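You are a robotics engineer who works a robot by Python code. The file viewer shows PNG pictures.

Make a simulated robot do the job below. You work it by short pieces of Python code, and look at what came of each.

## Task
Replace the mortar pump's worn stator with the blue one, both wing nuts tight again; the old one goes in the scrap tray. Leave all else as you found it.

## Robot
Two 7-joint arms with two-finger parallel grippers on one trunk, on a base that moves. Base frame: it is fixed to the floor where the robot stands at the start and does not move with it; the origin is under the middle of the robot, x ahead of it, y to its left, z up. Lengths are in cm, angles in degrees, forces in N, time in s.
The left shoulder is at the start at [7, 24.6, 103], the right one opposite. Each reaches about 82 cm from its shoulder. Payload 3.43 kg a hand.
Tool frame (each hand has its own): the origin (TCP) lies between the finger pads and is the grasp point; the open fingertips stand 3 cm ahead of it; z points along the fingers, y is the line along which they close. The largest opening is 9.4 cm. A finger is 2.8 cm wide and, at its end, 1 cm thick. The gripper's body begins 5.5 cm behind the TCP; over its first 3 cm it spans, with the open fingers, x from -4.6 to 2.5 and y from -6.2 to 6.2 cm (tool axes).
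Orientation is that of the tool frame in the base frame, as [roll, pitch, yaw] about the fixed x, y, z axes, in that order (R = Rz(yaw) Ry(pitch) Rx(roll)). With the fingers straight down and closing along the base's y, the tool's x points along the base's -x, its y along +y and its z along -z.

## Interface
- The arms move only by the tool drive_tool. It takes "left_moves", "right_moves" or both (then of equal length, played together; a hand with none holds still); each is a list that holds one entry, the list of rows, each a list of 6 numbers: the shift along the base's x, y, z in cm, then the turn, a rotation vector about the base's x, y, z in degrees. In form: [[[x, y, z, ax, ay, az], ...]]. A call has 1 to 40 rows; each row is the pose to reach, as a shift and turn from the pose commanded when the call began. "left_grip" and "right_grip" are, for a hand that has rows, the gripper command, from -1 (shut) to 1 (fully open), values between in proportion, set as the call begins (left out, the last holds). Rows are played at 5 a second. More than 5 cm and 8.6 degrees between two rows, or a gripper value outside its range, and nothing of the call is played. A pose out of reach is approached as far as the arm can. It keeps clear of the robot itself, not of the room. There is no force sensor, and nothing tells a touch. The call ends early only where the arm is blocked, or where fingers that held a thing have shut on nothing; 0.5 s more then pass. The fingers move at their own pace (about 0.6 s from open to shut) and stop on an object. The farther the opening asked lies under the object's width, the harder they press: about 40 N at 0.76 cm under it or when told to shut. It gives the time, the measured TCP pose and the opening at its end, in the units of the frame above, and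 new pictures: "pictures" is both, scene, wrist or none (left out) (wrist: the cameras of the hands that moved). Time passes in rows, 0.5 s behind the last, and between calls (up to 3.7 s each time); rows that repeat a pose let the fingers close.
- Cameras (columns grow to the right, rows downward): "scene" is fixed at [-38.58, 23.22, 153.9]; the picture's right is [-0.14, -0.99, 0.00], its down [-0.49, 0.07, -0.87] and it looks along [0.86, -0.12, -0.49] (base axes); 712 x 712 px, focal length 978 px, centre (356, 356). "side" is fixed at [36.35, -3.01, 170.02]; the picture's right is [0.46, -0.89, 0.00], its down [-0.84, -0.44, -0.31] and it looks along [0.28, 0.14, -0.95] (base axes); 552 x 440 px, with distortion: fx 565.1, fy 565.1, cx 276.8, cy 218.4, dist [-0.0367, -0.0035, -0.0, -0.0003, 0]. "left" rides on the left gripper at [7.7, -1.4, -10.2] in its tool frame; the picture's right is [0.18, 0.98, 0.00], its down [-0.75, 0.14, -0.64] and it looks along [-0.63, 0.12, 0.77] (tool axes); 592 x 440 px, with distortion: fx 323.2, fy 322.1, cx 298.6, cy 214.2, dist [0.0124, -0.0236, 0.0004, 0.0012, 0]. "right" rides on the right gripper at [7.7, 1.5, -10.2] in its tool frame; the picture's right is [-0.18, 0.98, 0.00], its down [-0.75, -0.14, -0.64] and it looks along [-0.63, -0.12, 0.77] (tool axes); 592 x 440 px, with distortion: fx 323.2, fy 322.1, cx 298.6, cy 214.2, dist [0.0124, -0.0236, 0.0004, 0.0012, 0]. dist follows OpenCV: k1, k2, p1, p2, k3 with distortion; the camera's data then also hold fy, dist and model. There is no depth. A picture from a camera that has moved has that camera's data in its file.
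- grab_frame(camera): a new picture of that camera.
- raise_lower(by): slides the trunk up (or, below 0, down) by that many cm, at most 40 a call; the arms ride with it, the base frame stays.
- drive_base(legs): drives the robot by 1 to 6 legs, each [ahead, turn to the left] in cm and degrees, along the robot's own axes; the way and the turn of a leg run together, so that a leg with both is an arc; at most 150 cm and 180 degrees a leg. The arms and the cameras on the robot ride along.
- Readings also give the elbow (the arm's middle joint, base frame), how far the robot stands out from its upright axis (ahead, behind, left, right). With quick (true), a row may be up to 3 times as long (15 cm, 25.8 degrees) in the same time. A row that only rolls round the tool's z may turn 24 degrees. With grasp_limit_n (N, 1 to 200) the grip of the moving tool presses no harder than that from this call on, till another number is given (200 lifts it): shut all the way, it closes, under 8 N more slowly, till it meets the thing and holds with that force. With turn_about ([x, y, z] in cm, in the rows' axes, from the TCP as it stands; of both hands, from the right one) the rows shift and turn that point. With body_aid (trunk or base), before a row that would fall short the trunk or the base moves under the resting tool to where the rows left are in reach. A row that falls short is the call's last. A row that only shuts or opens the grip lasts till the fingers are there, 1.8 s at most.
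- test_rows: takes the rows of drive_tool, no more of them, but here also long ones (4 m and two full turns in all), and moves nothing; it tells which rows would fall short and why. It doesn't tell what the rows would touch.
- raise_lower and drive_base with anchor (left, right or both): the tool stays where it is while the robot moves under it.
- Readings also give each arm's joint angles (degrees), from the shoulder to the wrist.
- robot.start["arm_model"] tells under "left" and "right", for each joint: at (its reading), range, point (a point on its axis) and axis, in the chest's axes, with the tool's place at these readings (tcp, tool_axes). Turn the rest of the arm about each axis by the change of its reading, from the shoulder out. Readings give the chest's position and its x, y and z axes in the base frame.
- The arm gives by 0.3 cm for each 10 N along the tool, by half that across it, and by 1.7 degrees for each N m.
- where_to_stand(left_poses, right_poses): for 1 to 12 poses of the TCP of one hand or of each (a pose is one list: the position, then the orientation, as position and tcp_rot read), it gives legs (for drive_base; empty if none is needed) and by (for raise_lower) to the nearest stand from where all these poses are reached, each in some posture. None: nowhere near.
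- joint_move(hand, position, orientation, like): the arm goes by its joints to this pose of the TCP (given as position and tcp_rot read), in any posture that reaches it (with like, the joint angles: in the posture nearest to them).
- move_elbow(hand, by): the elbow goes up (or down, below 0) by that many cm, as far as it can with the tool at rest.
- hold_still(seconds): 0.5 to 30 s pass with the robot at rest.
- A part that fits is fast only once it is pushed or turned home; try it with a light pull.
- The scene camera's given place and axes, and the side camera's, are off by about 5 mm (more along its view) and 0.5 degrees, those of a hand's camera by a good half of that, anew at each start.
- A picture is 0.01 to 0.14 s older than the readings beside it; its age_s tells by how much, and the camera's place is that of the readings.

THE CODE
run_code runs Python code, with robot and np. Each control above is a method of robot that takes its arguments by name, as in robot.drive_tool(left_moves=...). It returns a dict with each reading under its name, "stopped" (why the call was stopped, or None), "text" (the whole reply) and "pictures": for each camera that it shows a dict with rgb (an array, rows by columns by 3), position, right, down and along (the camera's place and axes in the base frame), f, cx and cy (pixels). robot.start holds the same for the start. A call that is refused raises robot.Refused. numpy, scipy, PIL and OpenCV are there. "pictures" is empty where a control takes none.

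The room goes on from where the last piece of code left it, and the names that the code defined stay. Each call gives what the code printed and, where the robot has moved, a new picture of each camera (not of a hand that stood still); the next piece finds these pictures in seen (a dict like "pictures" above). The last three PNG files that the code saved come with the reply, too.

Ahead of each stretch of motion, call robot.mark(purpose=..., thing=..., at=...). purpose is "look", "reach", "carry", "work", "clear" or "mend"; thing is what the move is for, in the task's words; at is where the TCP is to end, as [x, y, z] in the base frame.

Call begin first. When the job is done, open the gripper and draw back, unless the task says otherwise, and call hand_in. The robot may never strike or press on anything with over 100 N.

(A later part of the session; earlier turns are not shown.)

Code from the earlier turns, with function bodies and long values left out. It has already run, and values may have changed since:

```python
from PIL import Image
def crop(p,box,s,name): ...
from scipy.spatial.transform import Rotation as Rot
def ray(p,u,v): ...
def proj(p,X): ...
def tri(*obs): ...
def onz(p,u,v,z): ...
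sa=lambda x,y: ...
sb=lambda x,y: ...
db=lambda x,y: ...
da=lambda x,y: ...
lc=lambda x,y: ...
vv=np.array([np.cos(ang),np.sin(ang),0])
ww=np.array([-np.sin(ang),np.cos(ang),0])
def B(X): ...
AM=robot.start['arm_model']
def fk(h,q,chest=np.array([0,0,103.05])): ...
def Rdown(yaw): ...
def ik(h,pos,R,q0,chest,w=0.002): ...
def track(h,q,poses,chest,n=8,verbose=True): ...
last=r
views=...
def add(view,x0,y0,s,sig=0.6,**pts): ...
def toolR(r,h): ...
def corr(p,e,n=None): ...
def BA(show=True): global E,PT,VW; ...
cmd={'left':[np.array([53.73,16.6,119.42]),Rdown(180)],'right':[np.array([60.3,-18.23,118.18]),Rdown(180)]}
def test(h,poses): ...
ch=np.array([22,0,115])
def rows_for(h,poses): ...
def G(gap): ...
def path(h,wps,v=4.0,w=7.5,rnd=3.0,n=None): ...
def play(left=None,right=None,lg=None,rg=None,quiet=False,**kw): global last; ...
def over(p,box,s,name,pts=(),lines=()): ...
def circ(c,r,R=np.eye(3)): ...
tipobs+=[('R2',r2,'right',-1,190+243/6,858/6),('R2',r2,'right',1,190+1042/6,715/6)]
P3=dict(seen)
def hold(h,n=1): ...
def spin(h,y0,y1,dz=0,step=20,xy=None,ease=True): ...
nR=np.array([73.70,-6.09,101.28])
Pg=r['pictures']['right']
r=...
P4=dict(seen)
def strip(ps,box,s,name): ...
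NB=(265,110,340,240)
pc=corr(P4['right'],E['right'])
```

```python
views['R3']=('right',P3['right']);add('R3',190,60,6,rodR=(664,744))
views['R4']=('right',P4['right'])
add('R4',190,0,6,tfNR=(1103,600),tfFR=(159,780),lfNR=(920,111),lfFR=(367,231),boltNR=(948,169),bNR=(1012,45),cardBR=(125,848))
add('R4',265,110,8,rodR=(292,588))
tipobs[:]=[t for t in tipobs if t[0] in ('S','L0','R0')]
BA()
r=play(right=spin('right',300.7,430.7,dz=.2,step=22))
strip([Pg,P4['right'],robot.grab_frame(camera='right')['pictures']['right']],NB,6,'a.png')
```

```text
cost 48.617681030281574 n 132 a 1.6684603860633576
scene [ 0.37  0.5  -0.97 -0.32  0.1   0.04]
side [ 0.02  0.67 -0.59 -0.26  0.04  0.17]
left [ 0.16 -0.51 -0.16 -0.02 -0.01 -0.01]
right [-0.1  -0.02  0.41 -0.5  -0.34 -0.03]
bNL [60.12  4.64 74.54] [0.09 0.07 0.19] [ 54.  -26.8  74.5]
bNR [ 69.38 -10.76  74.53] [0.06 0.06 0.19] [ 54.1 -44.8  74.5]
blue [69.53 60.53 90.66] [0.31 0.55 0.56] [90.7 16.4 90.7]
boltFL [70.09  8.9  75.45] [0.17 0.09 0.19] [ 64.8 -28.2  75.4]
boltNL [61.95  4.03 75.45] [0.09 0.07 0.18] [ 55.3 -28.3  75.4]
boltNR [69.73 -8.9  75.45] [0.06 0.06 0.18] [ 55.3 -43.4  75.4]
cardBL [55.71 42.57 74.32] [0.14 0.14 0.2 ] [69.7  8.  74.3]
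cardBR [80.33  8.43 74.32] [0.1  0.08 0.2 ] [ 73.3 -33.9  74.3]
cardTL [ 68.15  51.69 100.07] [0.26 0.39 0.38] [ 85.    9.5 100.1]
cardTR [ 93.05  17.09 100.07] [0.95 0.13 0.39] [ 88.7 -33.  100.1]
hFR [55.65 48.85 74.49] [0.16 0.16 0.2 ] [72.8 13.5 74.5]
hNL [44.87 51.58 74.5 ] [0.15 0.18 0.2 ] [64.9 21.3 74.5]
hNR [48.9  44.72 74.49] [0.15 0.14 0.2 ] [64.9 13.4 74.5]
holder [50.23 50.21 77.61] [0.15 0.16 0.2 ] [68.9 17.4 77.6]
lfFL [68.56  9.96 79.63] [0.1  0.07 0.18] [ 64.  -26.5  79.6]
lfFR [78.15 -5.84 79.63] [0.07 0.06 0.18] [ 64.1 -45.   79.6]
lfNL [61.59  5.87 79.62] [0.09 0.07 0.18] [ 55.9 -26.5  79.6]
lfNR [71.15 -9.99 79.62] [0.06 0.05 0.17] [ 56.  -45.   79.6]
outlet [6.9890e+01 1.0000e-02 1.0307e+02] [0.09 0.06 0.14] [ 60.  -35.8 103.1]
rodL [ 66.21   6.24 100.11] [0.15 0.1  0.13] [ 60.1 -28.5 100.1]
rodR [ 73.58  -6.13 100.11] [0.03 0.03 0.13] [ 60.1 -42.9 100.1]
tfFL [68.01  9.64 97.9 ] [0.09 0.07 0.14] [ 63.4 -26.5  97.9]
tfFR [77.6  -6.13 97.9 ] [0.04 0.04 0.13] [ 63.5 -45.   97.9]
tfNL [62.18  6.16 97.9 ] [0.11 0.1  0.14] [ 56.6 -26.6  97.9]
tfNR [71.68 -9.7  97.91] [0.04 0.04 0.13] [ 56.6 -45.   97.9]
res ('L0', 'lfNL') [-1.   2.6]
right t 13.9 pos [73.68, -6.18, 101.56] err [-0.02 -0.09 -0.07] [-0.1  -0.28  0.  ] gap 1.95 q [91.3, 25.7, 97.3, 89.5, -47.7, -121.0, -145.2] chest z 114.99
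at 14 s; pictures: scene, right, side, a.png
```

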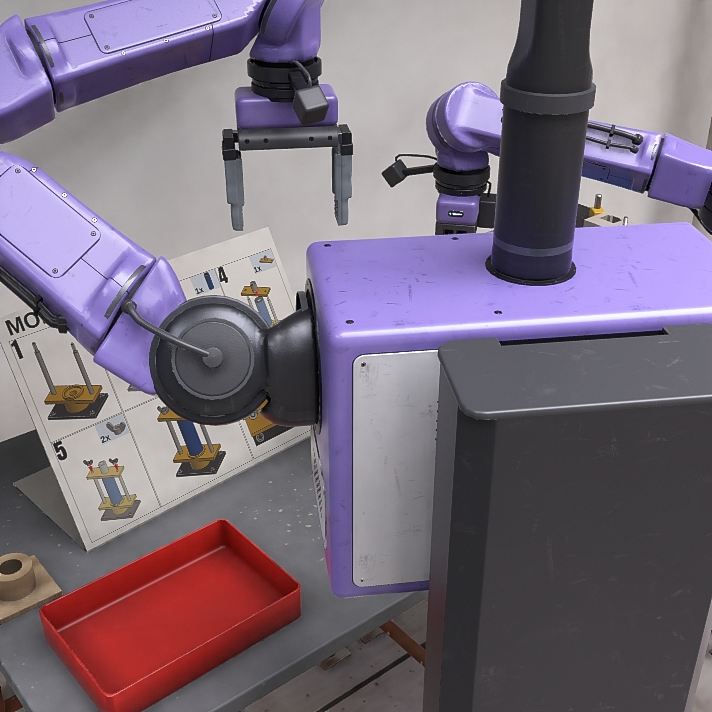

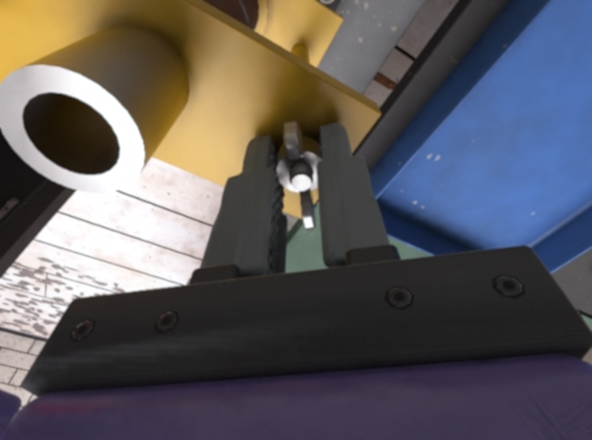

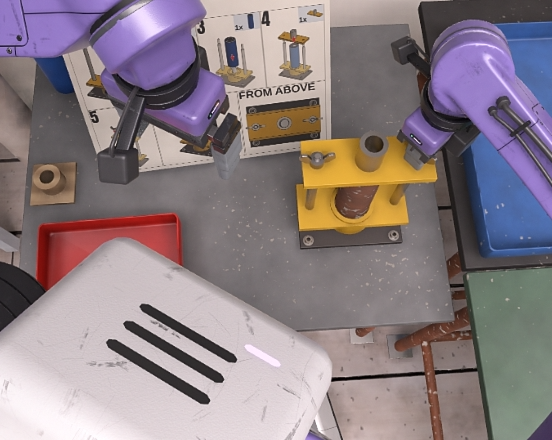

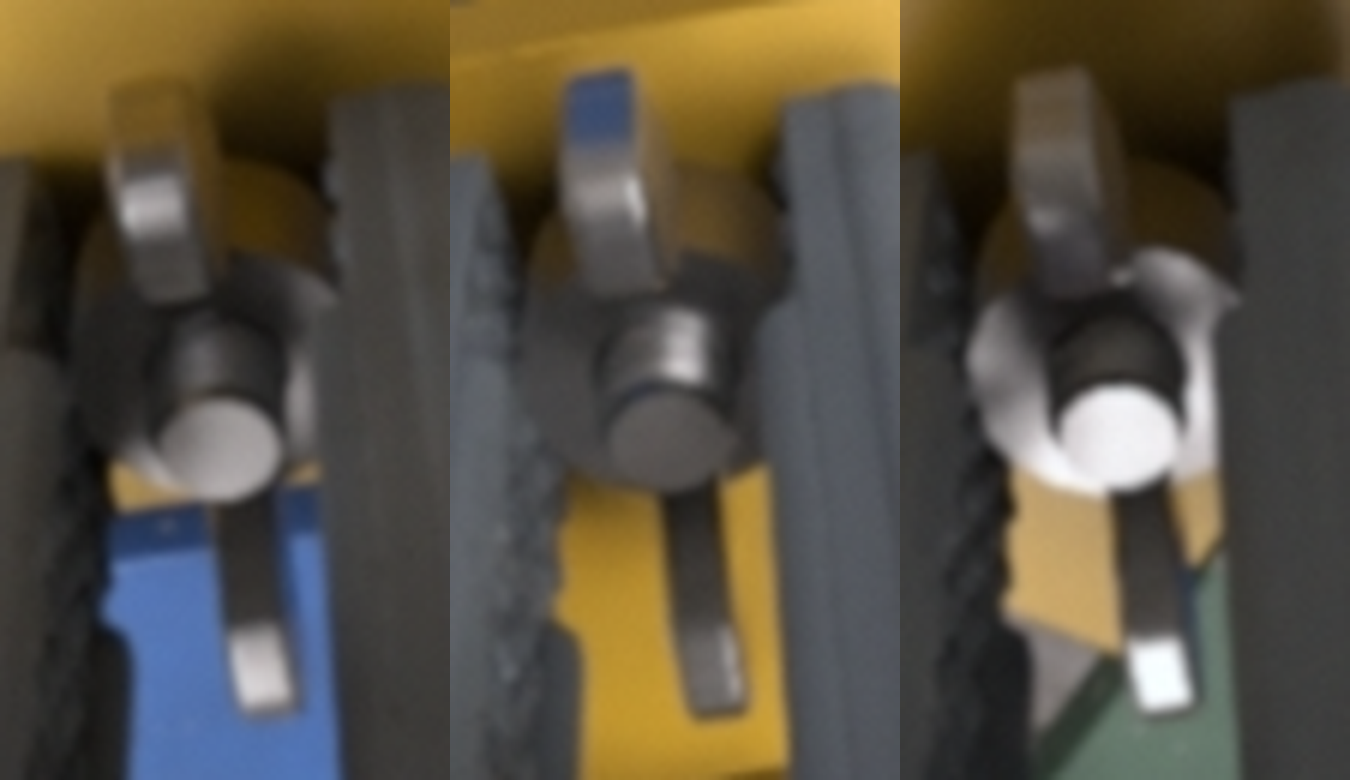

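```python
def grip(h,g,poses=None,**kw):
    r=play(**{h:poses or hold(h),h[0]+'g':g},**kw)
    return r
def pic(c): return robot.grab_frame(camera=c)['pictures'][c]
P5=dict(seen)
def stroke(h,xy,z,ya,yb,dz,gap=5.8):
    # hand is at yb holding the nut: open, roll back to ya, grip at height z, turn to yb
    r=grip(h,G(gap),quiet=True)
    if r[h+'_finger_gap']<gap-.3: r=grip(h,G(gap))
    r=play(**{h:spin(h,yb,ya,dz=z-cmd[h][0][2],step=23,xy=xy)},pictures='wrist');p0=r['pictures'][h]
    assert not r['stopped']
    r=grip(h,-1,pictures='wrist');p1=r['pictures'][h]
    assert 1.7<r[h+'_finger_gap']<2.3
    r=play(**{h:spin(h,ya,yb,dz=dz,step=22)},pictures='wrist');p2=r['pictures'][h]
    return [p0,p1,p2]
nRxy=[73.67,-6.12]
ps=stroke('right',nRxy,101.41,70.7,430.7,.42)
strip(ps,NB,6,'a.png')
```

```text
right t 18.7 pos [73.71, -6.14, 101.37] err [ 0.04 -0.02 -0.04] [ 0.06 -0.13 -0.  ] gap 5.79 q [143.9, -5.1, 25.4, 89.6, 4.8, -65.7, 158.3] chest z 115.04
right t 19.3 pos [73.76, -6.16, 101.37] err [ 0.09 -0.04 -0.04] [ 0.06 -0.13 -0.  ] gap 2.0 q [143.8, -5.1, 25.4, 89.5, 4.8, -65.8, 158.2] chest z 115.04
right t 23.6 pos [73.74, -6.18, 101.55] err [ 0.07 -0.06 -0.28] [-0.03 -0.09  0.1 ] gap 1.94 q [90.5, 25.7, 98.4, 89.5, -47.6, -122.3, -144.7] chest z 114.89
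at 24 s; pictures: scene, side, a.png
```

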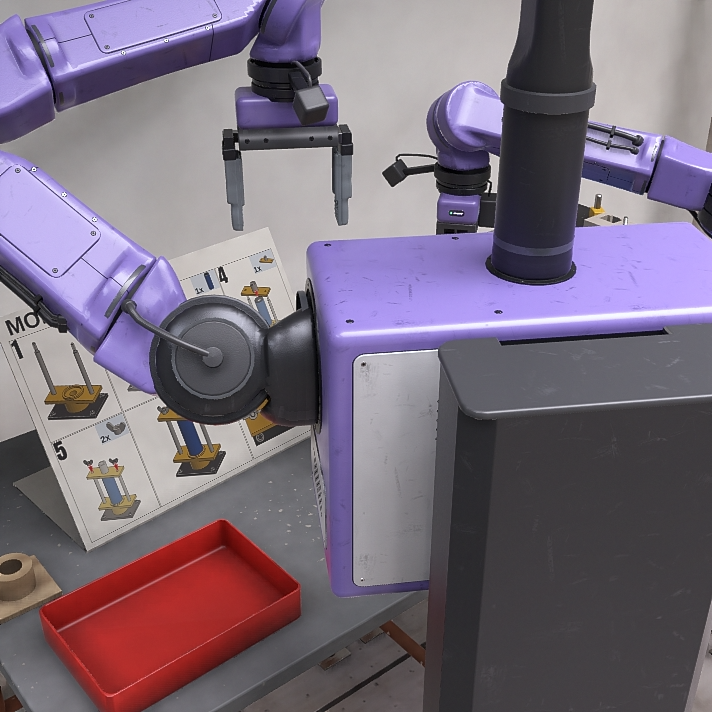

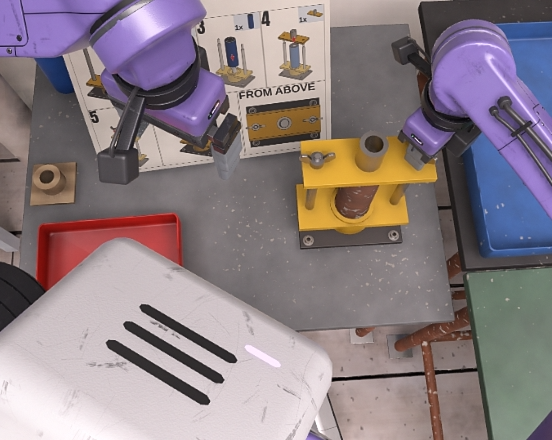

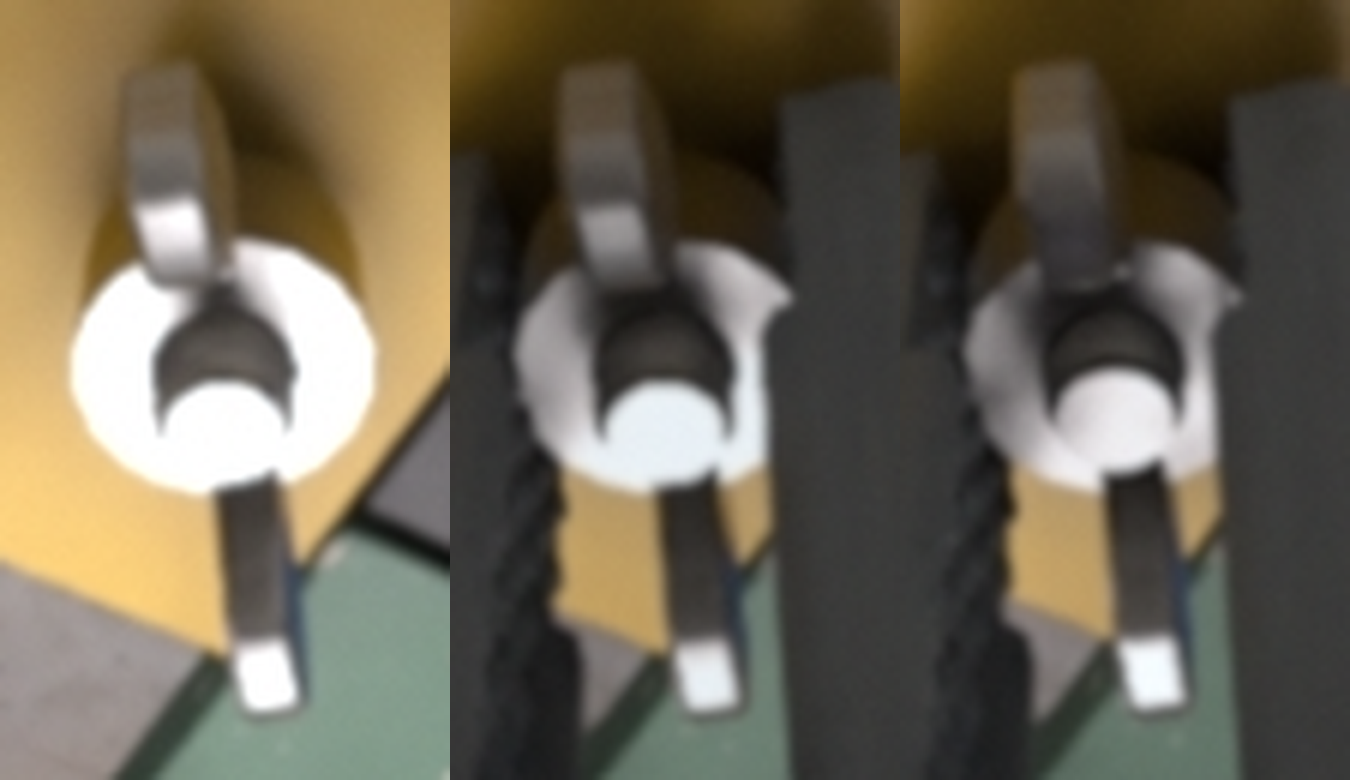

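```python
ps=stroke('right',nRxy,101.56,70.7,430.7,.45)
strip(ps,NB,6,'a.png')
```

```text
right t 28.3 pos [73.76, -6.24, 101.58] err [ 0.09 -0.12  0.02] [ 0.09 -0.03  0.  ] gap 5.78 q [144.1, -5.5, 25.2, 89.2, 5.6, -66.1, 157.9] chest z 115.07
right t 29.1 pos [73.77, -6.25, 101.58] err [ 0.1  -0.13  0.02] [-0.07 -0.19 -0.1 ] gap 1.94 q [143.9, -4.9, 25.7, 89.4, 4.6, -66.2, 158.7] chest z 115.04
right t 33.4 pos [73.71, -6.11, 101.74] err [ 0.04  0.01 -0.27] [-0.07 -0.19  0.2 ] gap 1.94 q [90.4, 25.6, 98.6, 89.5, -47.5, -122.4, -144.7] chest z 115.04
at 33 s; pictures: scene, side, a.png
```

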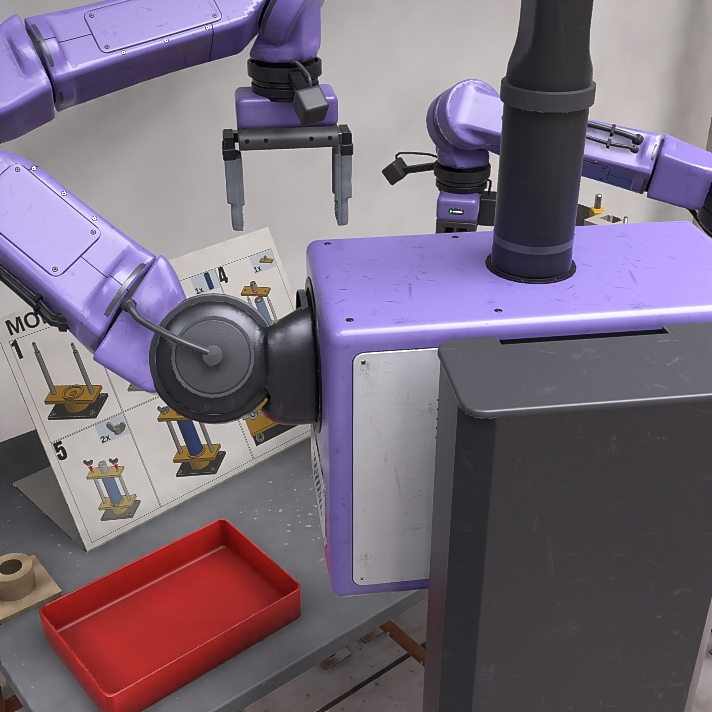

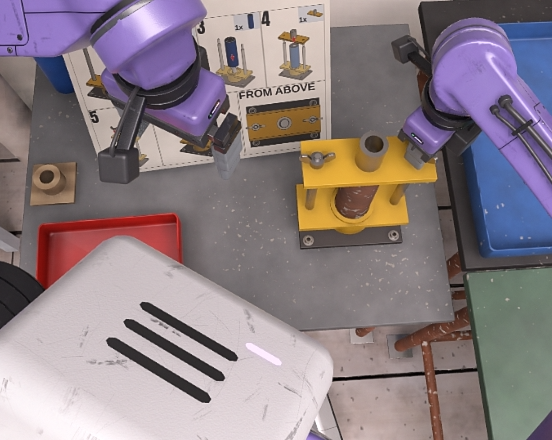

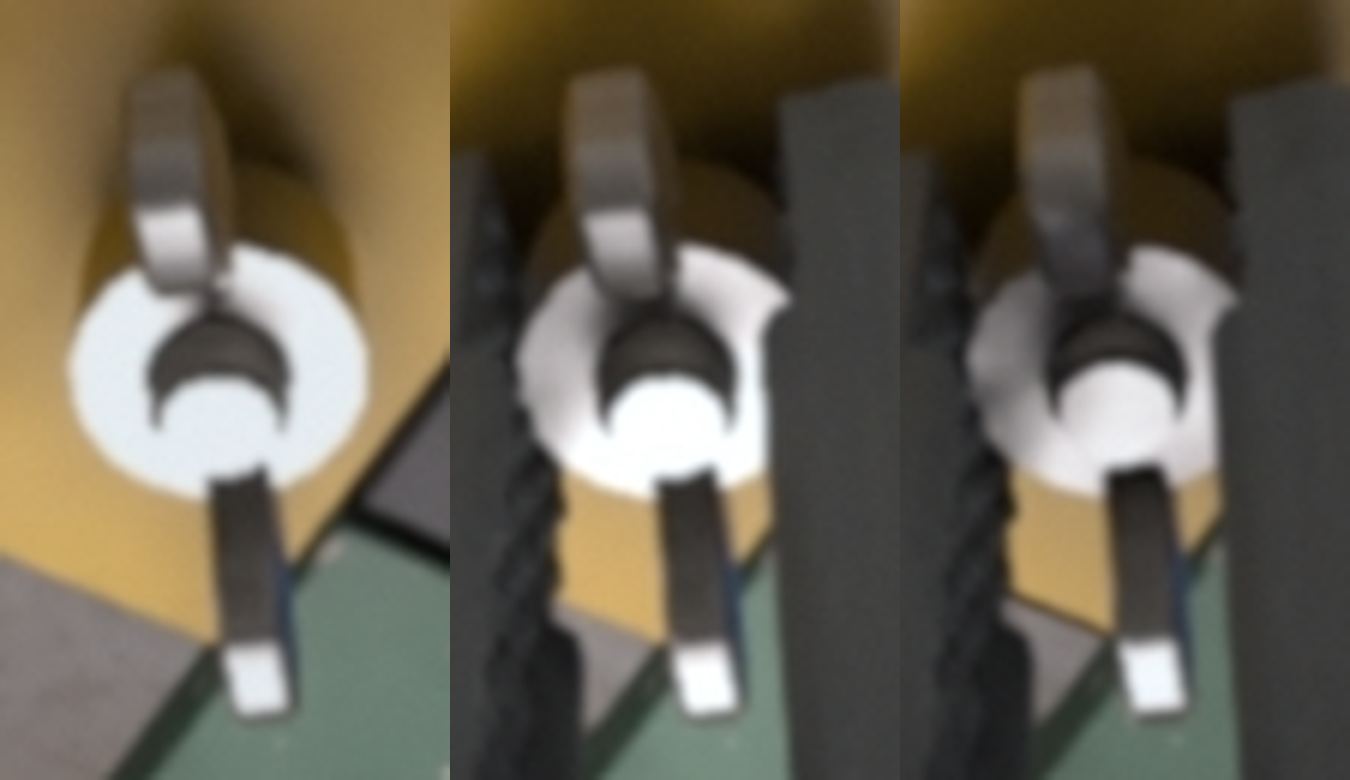

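```python
def regrip(h,xy,z,yfrom,yto,gap=5.8):
    r=grip(h,G(gap),quiet=True)
    if r[h+'_finger_gap']<gap-.3: r=grip(h,G(gap))
    r=play(**{h:spin(h,yfrom,yto,dz=z-cmd[h][0][2],step=23,xy=xy)})
    assert not r['stopped']
    r=grip(h,-1,pictures='wrist');assert 1.7<r[h+'_finger_gap']<2.3
    return r['pictures'][h]
def turn(h,ya,yb,dz,step=22):
    return play(**{h:spin(h,ya,yb,dz=dz,step=step)},pictures='wrist')['pictures'][h]
ps=[regrip('right',nRxy,101.70,430.7,70.7),turn('right',70.7,250.7,.4)]
strip(ps,NB,6,'a.png')
```

```text
right t 38.1 pos [73.8, -5.98, 101.54] err [ 0.13  0.14 -0.16] [-0.03 -0.09  0.  ] gap 5.79 q [143.8, -5.0, 25.6, 89.2, 4.7, -66.2, 158.5] chest z 115.03
right t 38.9 pos [73.74, -6.2, 101.62] err [ 0.07 -0.08 -0.08] [-0.03 -0.09  0.  ] gap 1.98 q [143.9, -5.0, 25.6, 89.3, 4.8, -66.2, 158.5] chest z 115.03
right t 41.5 pos [73.7, -6.21, 101.78] err [ 0.03 -0.09 -0.32] [ 0.06 -0.13  0.1 ] gap 1.98 q [118.5, 21.5, 63.4, 89.6, -35.7, -91.3, 14.8] chest z 115.18
at 42 s; pictures: scene, right, side, a.png
```

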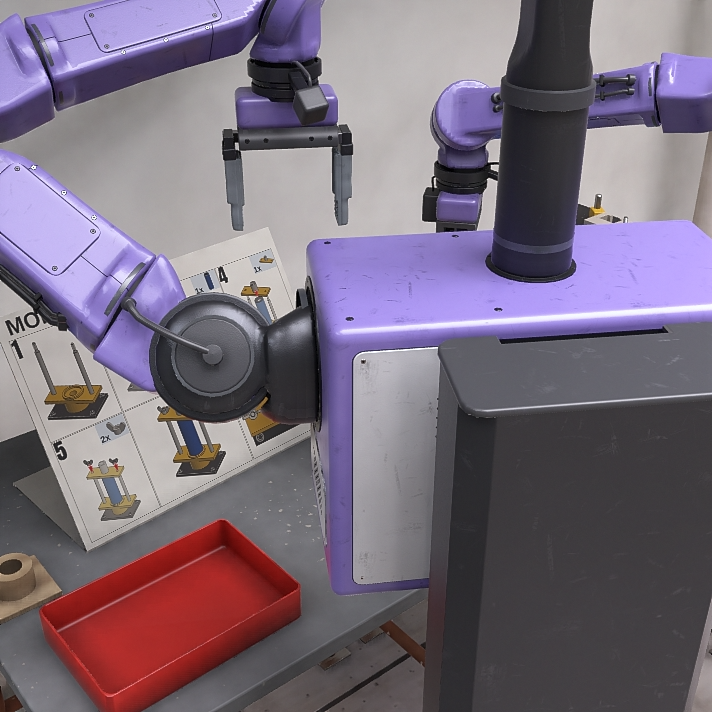

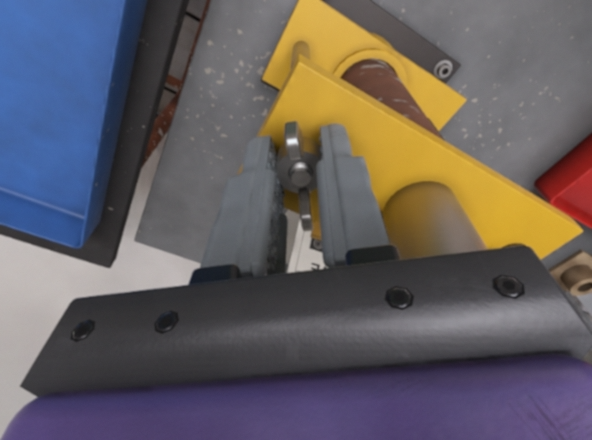

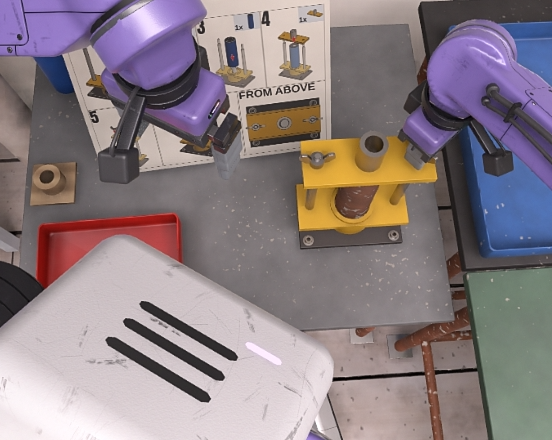

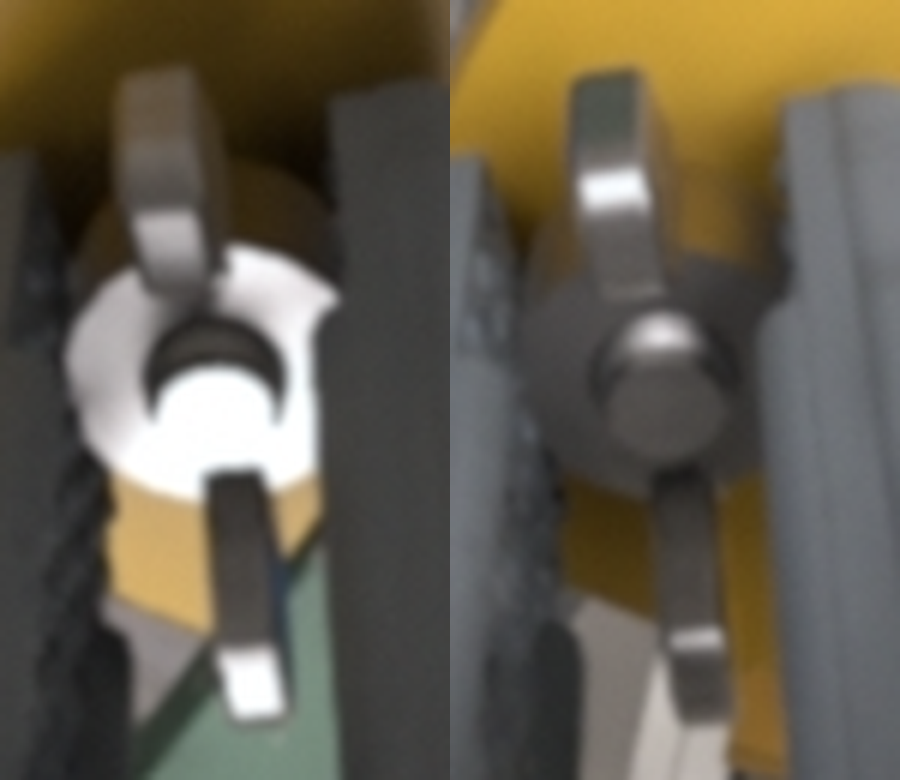

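```python
def zerr(h,p): return round(((last[h+'_position'][2]-cmd[h][0][2])+(p['position'][2]-10.18-cmd[h][0][2]))/2,2)
ps=[turn('right',250.7,430.7,.1)];tot=1390;z=101.85
print(tot,zerr('right',ps[-1]))
while zerr('right',ps[-1])<-.17 and tot<2000:
    regrip('right',nRxy,z,430.7,70.7);ps.append(turn('right',70.7,430.7,.5));tot+=360;z+=.15
    print(tot,zerr('right',ps[-1]))
strip(ps,NB,6,'a.png')
```

```text
right t 44.1 pos [73.66, -6.14, 101.85] err [-0.01 -0.02 -0.35] [-0.38 -0.18  0.  ] gap 1.98 q [89.2, 25.4, 100.0, 89.6, -47.8, -124.0, -143.5] chest z 115.2
1390 -0.47
right t 48.9 pos [73.63, -6.32, 101.87] err [-0.04 -0.2   0.02] [ 0.09 -0.03  0.1 ] gap 5.77 q [144.4, -5.4, 25.2, 89.3, 5.8, -66.4, 157.9] chest z 115.07
right t 49.7 pos [73.65, -6.33, 101.86] err [-0.02 -0.21  0.01] [ 0.06 -0.13  0.1 ] gap 1.98 q [144.5, -5.4, 25.1, 89.4, 5.8, -66.4, 157.9] chest z 115.07
right t 54.0 pos [73.7, -6.12, 102.44] err [0.03 0.   0.09] [-0.07 -0.19  0.  ] gap 1.98 q [91.3, 25.5, 98.5, 89.2, -46.4, -123.1, -144.2] chest z 114.94
1750 0.04
at 54 s; pictures: scene, right, side, a.png
```

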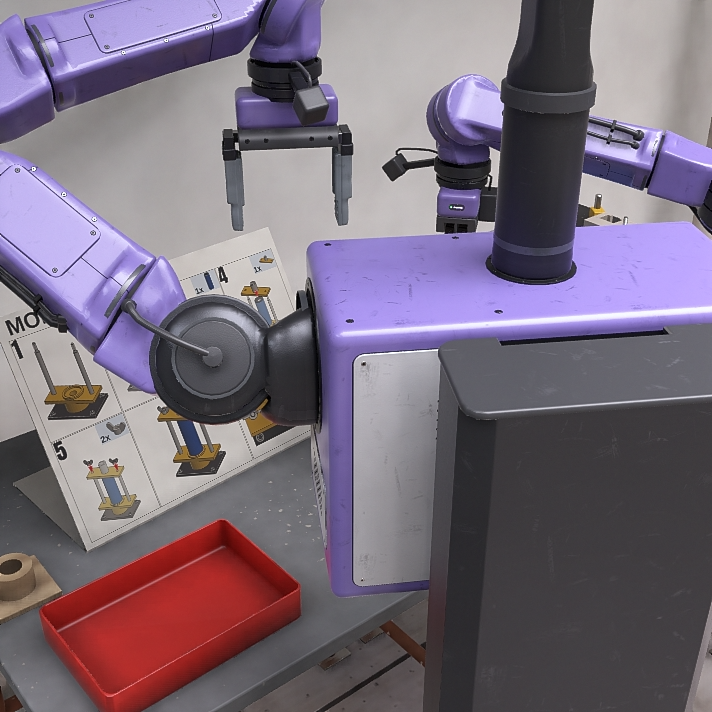

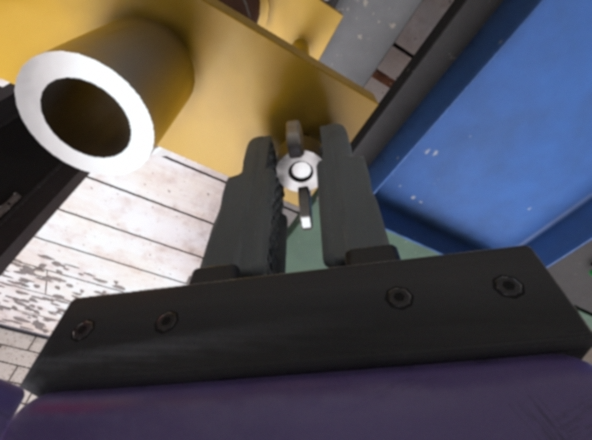

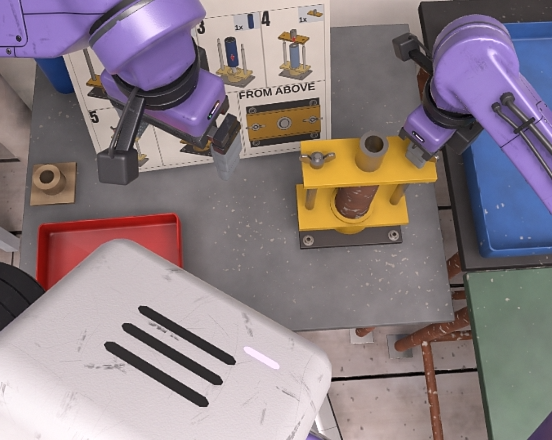

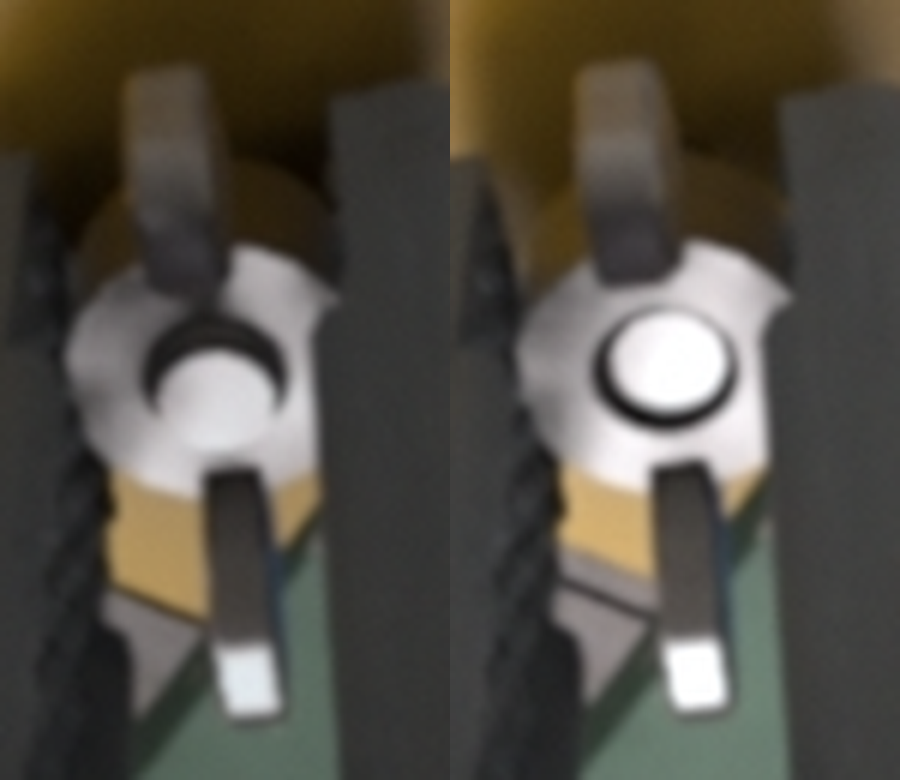

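```python
def T(*a): return tri(*[(VW[v],x0+x/s,y0+y/s) for v,x0,y0,s,x,y in a])
d_=('D',270,100,6);l_=('L1',40,35,6);s_=('S',320,380,7)
print(T((*d_,720,985),(*l_,478,153),(*s_,1200,660),('R1',350,0,5.5,40,197)))
print(T((*d_,738,932),(*l_,487,222),(*s_,1173,601)))
print(T((*d_,645,908),(*l_,597,218),(*s_,1035,635)))
print(T((*d_,470,908),(*l_,757,158),(*s_,840,727)))
for a in ([('D',0,0,1,179,213),('L0',150,0,3,540,640),('S',0,0,1,222,519)],[('D',0,0,1,184,306),('L0',150,0,3,426,385),('S',0,0,1,301,587)],[('D',0,0,1,38,225),('L0',150,0,3,1020,498),('S',0,500,7,280,770)],[('L0',150,0,3,1012,168),('S',0,0,1,108,697)]):
    X,e=T(*a);print('tray',X,e,B(X))
q=list(AM['left']['at'])
for e in (120,130,135,140,144):
    q[3]=e;pp=fk('left',q)[2];print(e,np.linalg.norm(pp[5]-pp[1]).round(1),end='; ')
print()
def W(v,w,z): return vv*v+ww*w+[0,0,z]
def Rt(head,tilt,roll=0):
    # fingers tilted from straight down toward heading; roll 0 = camera behind/under
    return (Rot.from_euler('z',head,degrees=True)*Rot.from_euler('y',-tilt,degrees=True)).as_matrix()@Rdown(180+roll)
ql=last['left_joint angles'];C=np.array([69.92,.04,0])
print('side 70')
q=track('left',ql,[(C-vv*9+[0,0,92],Rt(25,70)),(C+[0,0,89],Rt(25,70)),(C+[0,0,109],Rt(25,70))],ch)
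track('left',q,[(W(55,-10,100),Rt(60,25)),(W(55,6,85),Rt(120.8,-20)),(W(55,6,77),Rt(120.8,-20))],ch)
track('left',q,[(W(55,-10,100),Rt(0,25)),(W(55,6,85),Rt(-59.2,-20)),(W(55,6,77),Rt(-59.2,-20))],ch)
print('45')
q=track('left',ql,[(C-vv*6+[0,0,100],Rt(25,45)),(C+[0,0,93],Rt(25,45)),(C+[0,0,113],Rt(25,45))],ch)
track('left',q,[(W(60,-10,105),Rt(60,0)),(W(55,11,85),Rt(120.8,-45)),(W(55,11,77),Rt(120.8,-45))],ch)
track('left',q,[(W(60,-10,105),Rt(0,0)),(W(55,1,85),Rt(-59.2,-45)),(W(55,1,77),Rt(-59.2,-45))],ch);
```

```text
(array([ 65.01, -10.56,  73.55]), [0.04, 0.06, 0.04, 0.09])
(array([ 66.61, -10.4 ,  73.87]), [0.04, 0.09, 0.05])
(array([66.08, -7.57, 73.66]), [0.09, 0.02, 0.1])
(array([63.67, -3.07, 73.73]), [0.01, 0.05, 0.04])
tray [55.21 26.02 77.75] [0.2, 0.16, 0.05] [60.7 -5.9 77.8]
tray [41.82 17.41 77.93] [0.54, 0.3, 0.24] [44.8 -6.5 77.9]
tray [42.05 45.84 78.36] [0.21, 0.13, 0.17] [59.6 17.8 78.4]
tray [29.19 37.64 78.13] [0.05, 0.05] [44.3 17.4 78.1]
120 36.5; 130 32.0; 135 29.7; 140 27.2; 144 25.3; 
side 70
[62.2 -4.6 92. ] [108. -23.  55. 103.  12. 135. -79.] 0.0 elbow [ 54.  11. 121.]
[69.9  0.  89. ] [103. -13.  48.  99.   7. 124. -77.] 0.0 elbow [ 57.  16. 119.]
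[ 69.9   0.  109. ] [128.  -0.  65. 111.  20. 126. -95.] 0.0 elbow [ 53.  22. 132.]
[ 52.4  19.6 100. ] [105.  50.  82. 144.  38. 137. -79.] 2.0 elbow [ 49.  45. 120.]
[44.2 33.3 85. ] [ 64. 124.  76. 144.  75.  50. -61.] 6.45 elbow [ 16.  50. 120.]
[44.2 33.3 77. ] [ 69. 115.  57. 140.  54.  40. -43.] 2.18 elbow [ 19.  52. 117.]
[ 52.4  19.6 100. ] [  82.   62.  107.  144.   36.  123. -143.] 7.53 elbow [ 45.  49. 114.]
[44.2 33.3 85. ] [ 139.   10.   -6.  144.   90.   27. -172.] 7.57 elbow [ 50.  30. 134.]
[44.2 33.3 77. ] [ 123.   27.   -1.  139.   55.   42. -154.] 2.04 elbow [ 52.  38. 127.]
45
[ 64.8  -3.  100. ] [126.  -4.  65. 110.  51. 102. -77.] 0.0 elbow [ 53.  20. 131.]
[69.9  0.  93. ] [117.  -2.  55. 106.  44.  94. -74.] 0.0 elbow [ 55.  21. 127.]
[ 69.9   0.  113. ] [138.   7.  68. 104.  60. 103. -99.] 0.0 elbow [ 49.  25. 136.]
[ 56.7  22.1 105. ] [135.  69.  63. 136.  76. 109. -92.] 0.0 elbow [ 39.  51. 123.]
[41.6 37.6 85. ] [  87.  147.   56.  134.   99.   65. -113.] 2.55 elbow [  6.  42. 114.]
[41.6 37.6 77. ] [  96.  140.   40.  123.   98.   57. -116.] 0.0 elbow [  8.  45. 111.]
[ 56.7  22.1 105. ] [ 139.   68.   58.  136.   78.  107. -152.] 0.0 elbow [ 39.  51. 124.]
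[46.7 29.  85. ] [ 126.    8.   18.  137.   90.   68. -172.] 2.81 elbow [ 54.  28. 130.]
[46.7 29.  77. ] [ 111.    4.   15.  124.   90.   63. -172.] 2.5 elbow [ 57.  26. 123.]
at 54 s; pictures: none, as the robot has not moved
```

```python
parkR=W(47,-38,77.07)
robot.mark(purpose='carry',thing='right wing nut',at=parkR.round(1).tolist())
ps=path('right',[([*nRxy,106.5],Rdown(430.7)),(W(47,-39,105),Rdown(365)),(W(47,-38,95),Rdown(320)),(W(47,-38,80),Rdown(275)),(parkR+[0,0,1],Rdown(275))],w=8.2,rnd=2.5)
ps+=[(parkR+[0,0,.4],Rdown(275)),(parkR,Rdown(275))]
print(len(ps));test('right',ps)
r=play(right=ps)
```

```text
24
every row is in reach
right t 59.2 pos [59.85, -8.5, 77.1] err [0.02 0.07 0.03] [-0.02  0.2  -0.1 ] gap 1.98 q [90.3, 30.0, 57.1, 113.0, -84.1, -70.5, 11.0] chest z 114.88
at 59 s; pictures: scene, right, side
```

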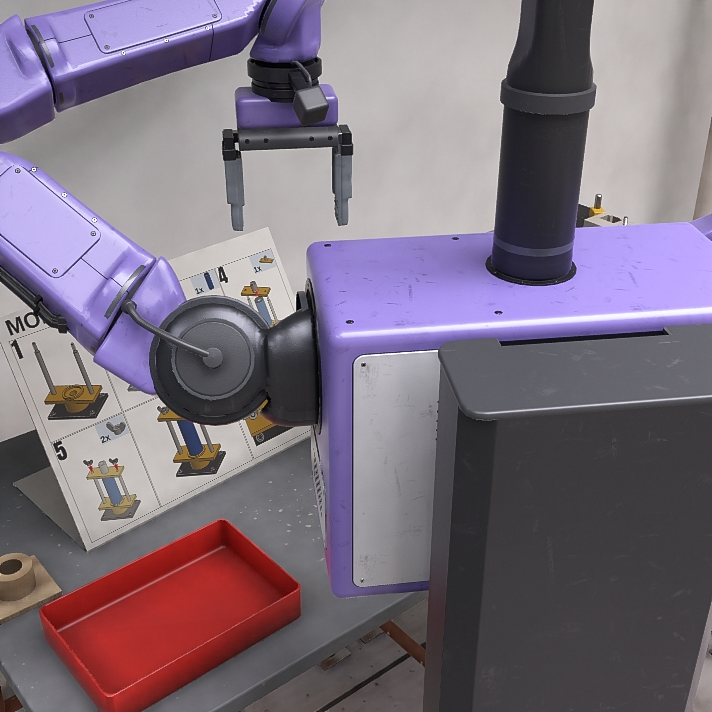

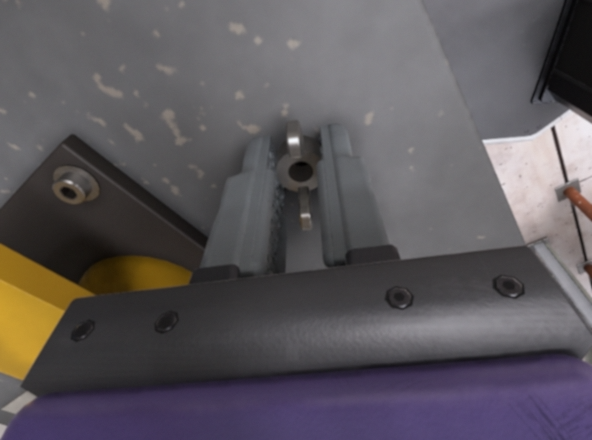

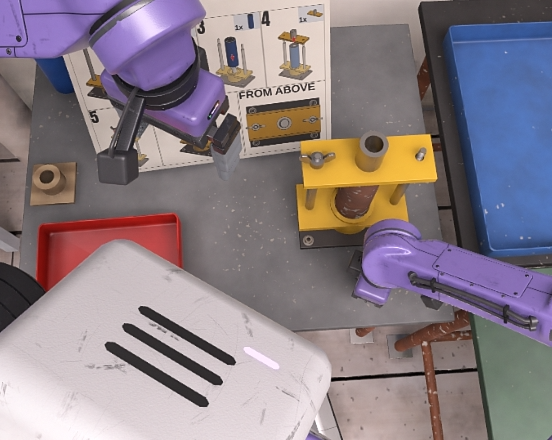

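```python
P6=dict(seen);views['R6']=('right',P6['right']);VW['R6']=corr(P6['right'],E['right'])
print(proj(VW['R6'],PT['boltNR']),proj(VW['R6'],PT['bNR']))
a=T((*d_,720,985),(*l_,478,153),(*s_,1200,660),('R1',350,0,5.5,40,197),('R6',0,0,1,173,126));print(a)
b=T((*d_,738,932),(*l_,487,222),(*s_,1173,601),('R6',0,0,1,134,131));print(b)
if abs(b[0][2]-73.68)<.3:
    r=grip('right',G(5.8),pictures='wrist');P7=r['pictures']['right']
    strip([P6['right'],P7],NB,6,'a.png')
```

```text
[ 76.92377276 187.67832318] [ 72.56273708 138.92321877]
(array([ 65.07, -10.55,  73.61]), [0.11, 0.12, 0.09, 0.02, 0.27])
(array([ 66.77, -10.47,  73.78]), [0.18, 0.09, 0.08, 0.28])
right t 59.8 pos [59.86, -8.51, 77.07] err [0.03 0.06 0.  ] [ 0.08  0.21 -0.1 ] gap 5.77 q [90.3, 30.0, 57.0, 113.0, -84.2, -70.4, 11.0] chest z 114.87
at 60 s; pictures: scene, right, side, a.png
```

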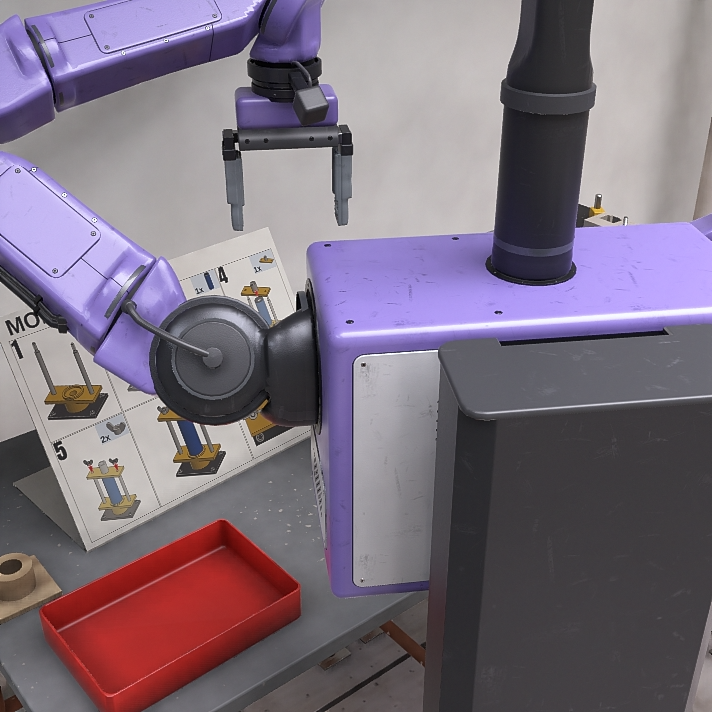

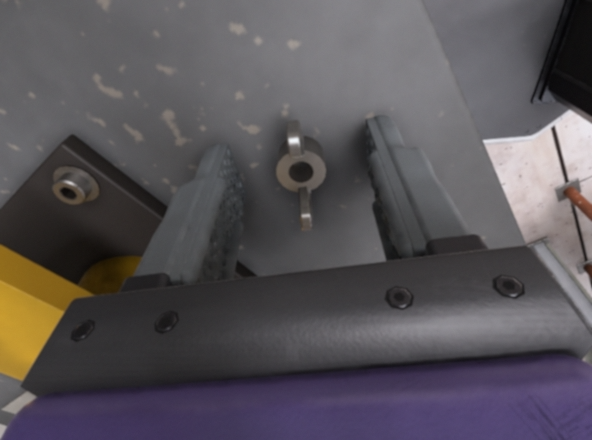

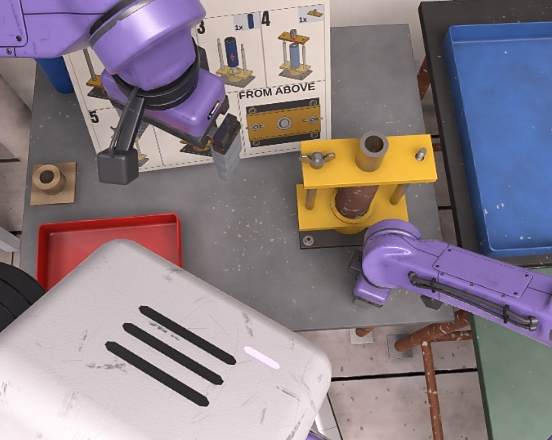

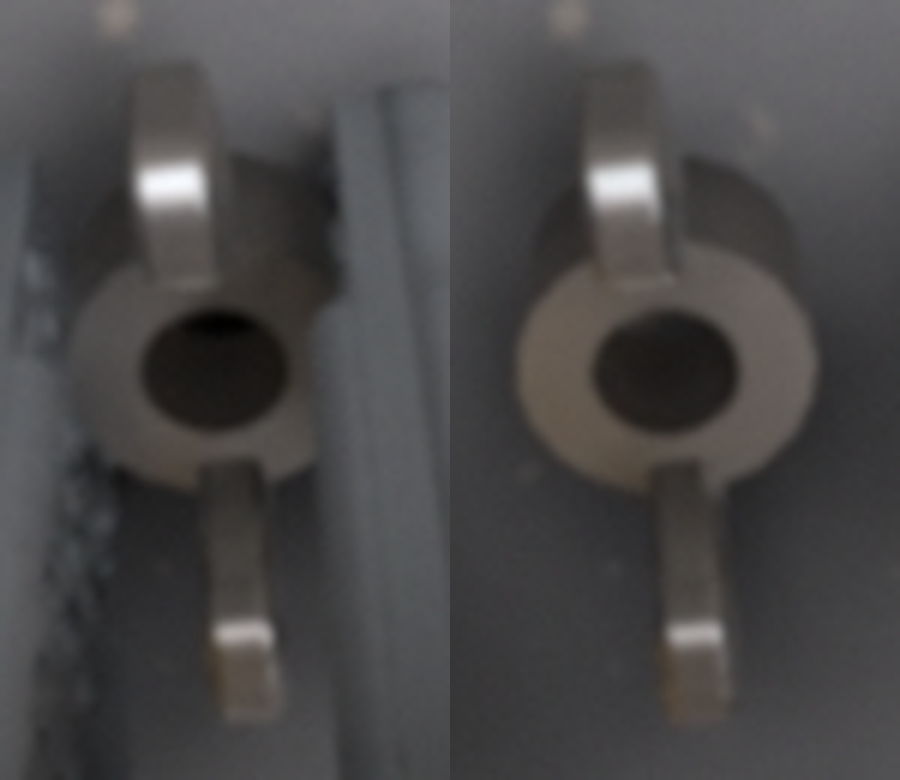

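```python
nLxy=[66.30,6.25]
robot.mark(purpose='reach',thing='left wing nut',at=[66.3,6.3,101.3])
pr=path('right',[(W(47,-38,82),Rdown(275)),(W(47,-35,107),Rdown(195)),([*nLxy,108.5],Rdown(125)),([*nLxy,105],Rdown(120.7))],w=8.2,rnd=2.5)
pl=path('left',[([56,33,117],Rdown(195))],n=10)
print(len(pr),robot.test_rows(left_moves=rows_for('left',pl+[pl[-1]]*(len(pr)-len(pl))),right_moves=rows_for('right',pr))['text'])
r=play(left=pl,right=pr);print(r['text'])
p=pic('right');over(corr(p,E['right']),(190,0,410,190),6,'a.png',pts=[PT[n] for n in ('rodL','tfNL','tfFL','lfNL','lfFL','boltNL','boltFL')])
```

```text
22 left hand would fall short: row 8, 9, 10, 11, 12, 13, 14, 15, 16, 17, 18, 19, 20, 21, 22 (row 8: joint 1, 7 at its end (1 is at the shoulder); short by 0.6 cm and 0.0 degrees; another posture of the arm reaches the last pose; with body_aid the robot looks for a place from which the rows are in reach)
left t 62.1 pos [55.83, 30.79, 117.31] err [-0.17 -2.21  0.31] [-0.  -0.  -1.7] gap 9.39 q [169.8, 74.7, 45.7, 124.1, 70.7, 138.7, -172.4] chest z 115.0
right t 62.1 pos [58.8, -7.05, 97.48] err [ -7.5  -13.3   -7.52] [ 7.000e-02 -3.600e-01  1.049e+02] gap 5.77 q [120.9, 33.1, 64.2, 124.5, -48.7, -82.5, 60.5] chest z 115.0
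t: 62.1
left_position: [55.83, 30.79, 117.31]
left_tcp_rot: [-180.0, 0.0, -166.7]
left_finger_gap: 9.39
left_joint angles: [169.8, 74.7, 45.7, 124.1, 70.7, 138.7, -172.4]
left_elbow: [32.6, 51.96, 124.13]
left hand out of reach, approached as far as the arm can: row 8 (row 8: joint 1, 7 at its end (1 is at the shoulder); short by 0.5 cm and 0.0 degrees)
right_position: [58.8, -7.05, 97.48]
right_tcp_rot: [179.9, 0.3, -134.4]
right_finger_gap: 5.77
right_joint angles: [120.9, 33.1, 64.2, 124.5, -48.7, -82.5, 60.5]
right_elbow: [51.82, -38.09, 127.08]
left joints allow a turn about the tool's z of: [0.0, -350.0]
right joints allow a turn about the tool's z of: [190.0, -280.0]
trunk travel left (down, up): [-73.0, 11.0]
robot x, y, heading: [22.01, -0.03, 0.2]
stands out: [42.2, 27.2, 59.4, 45.4]
chest position: [22.01, -0.1, 115.0]
chest axes: [[1.0, 0.0, -0.0004], [0.0, 1.0, 0.0001], [0.0004, -0.0001, 1.0]]
at 62 s; pictures: scene, right, left, side, a.png
```

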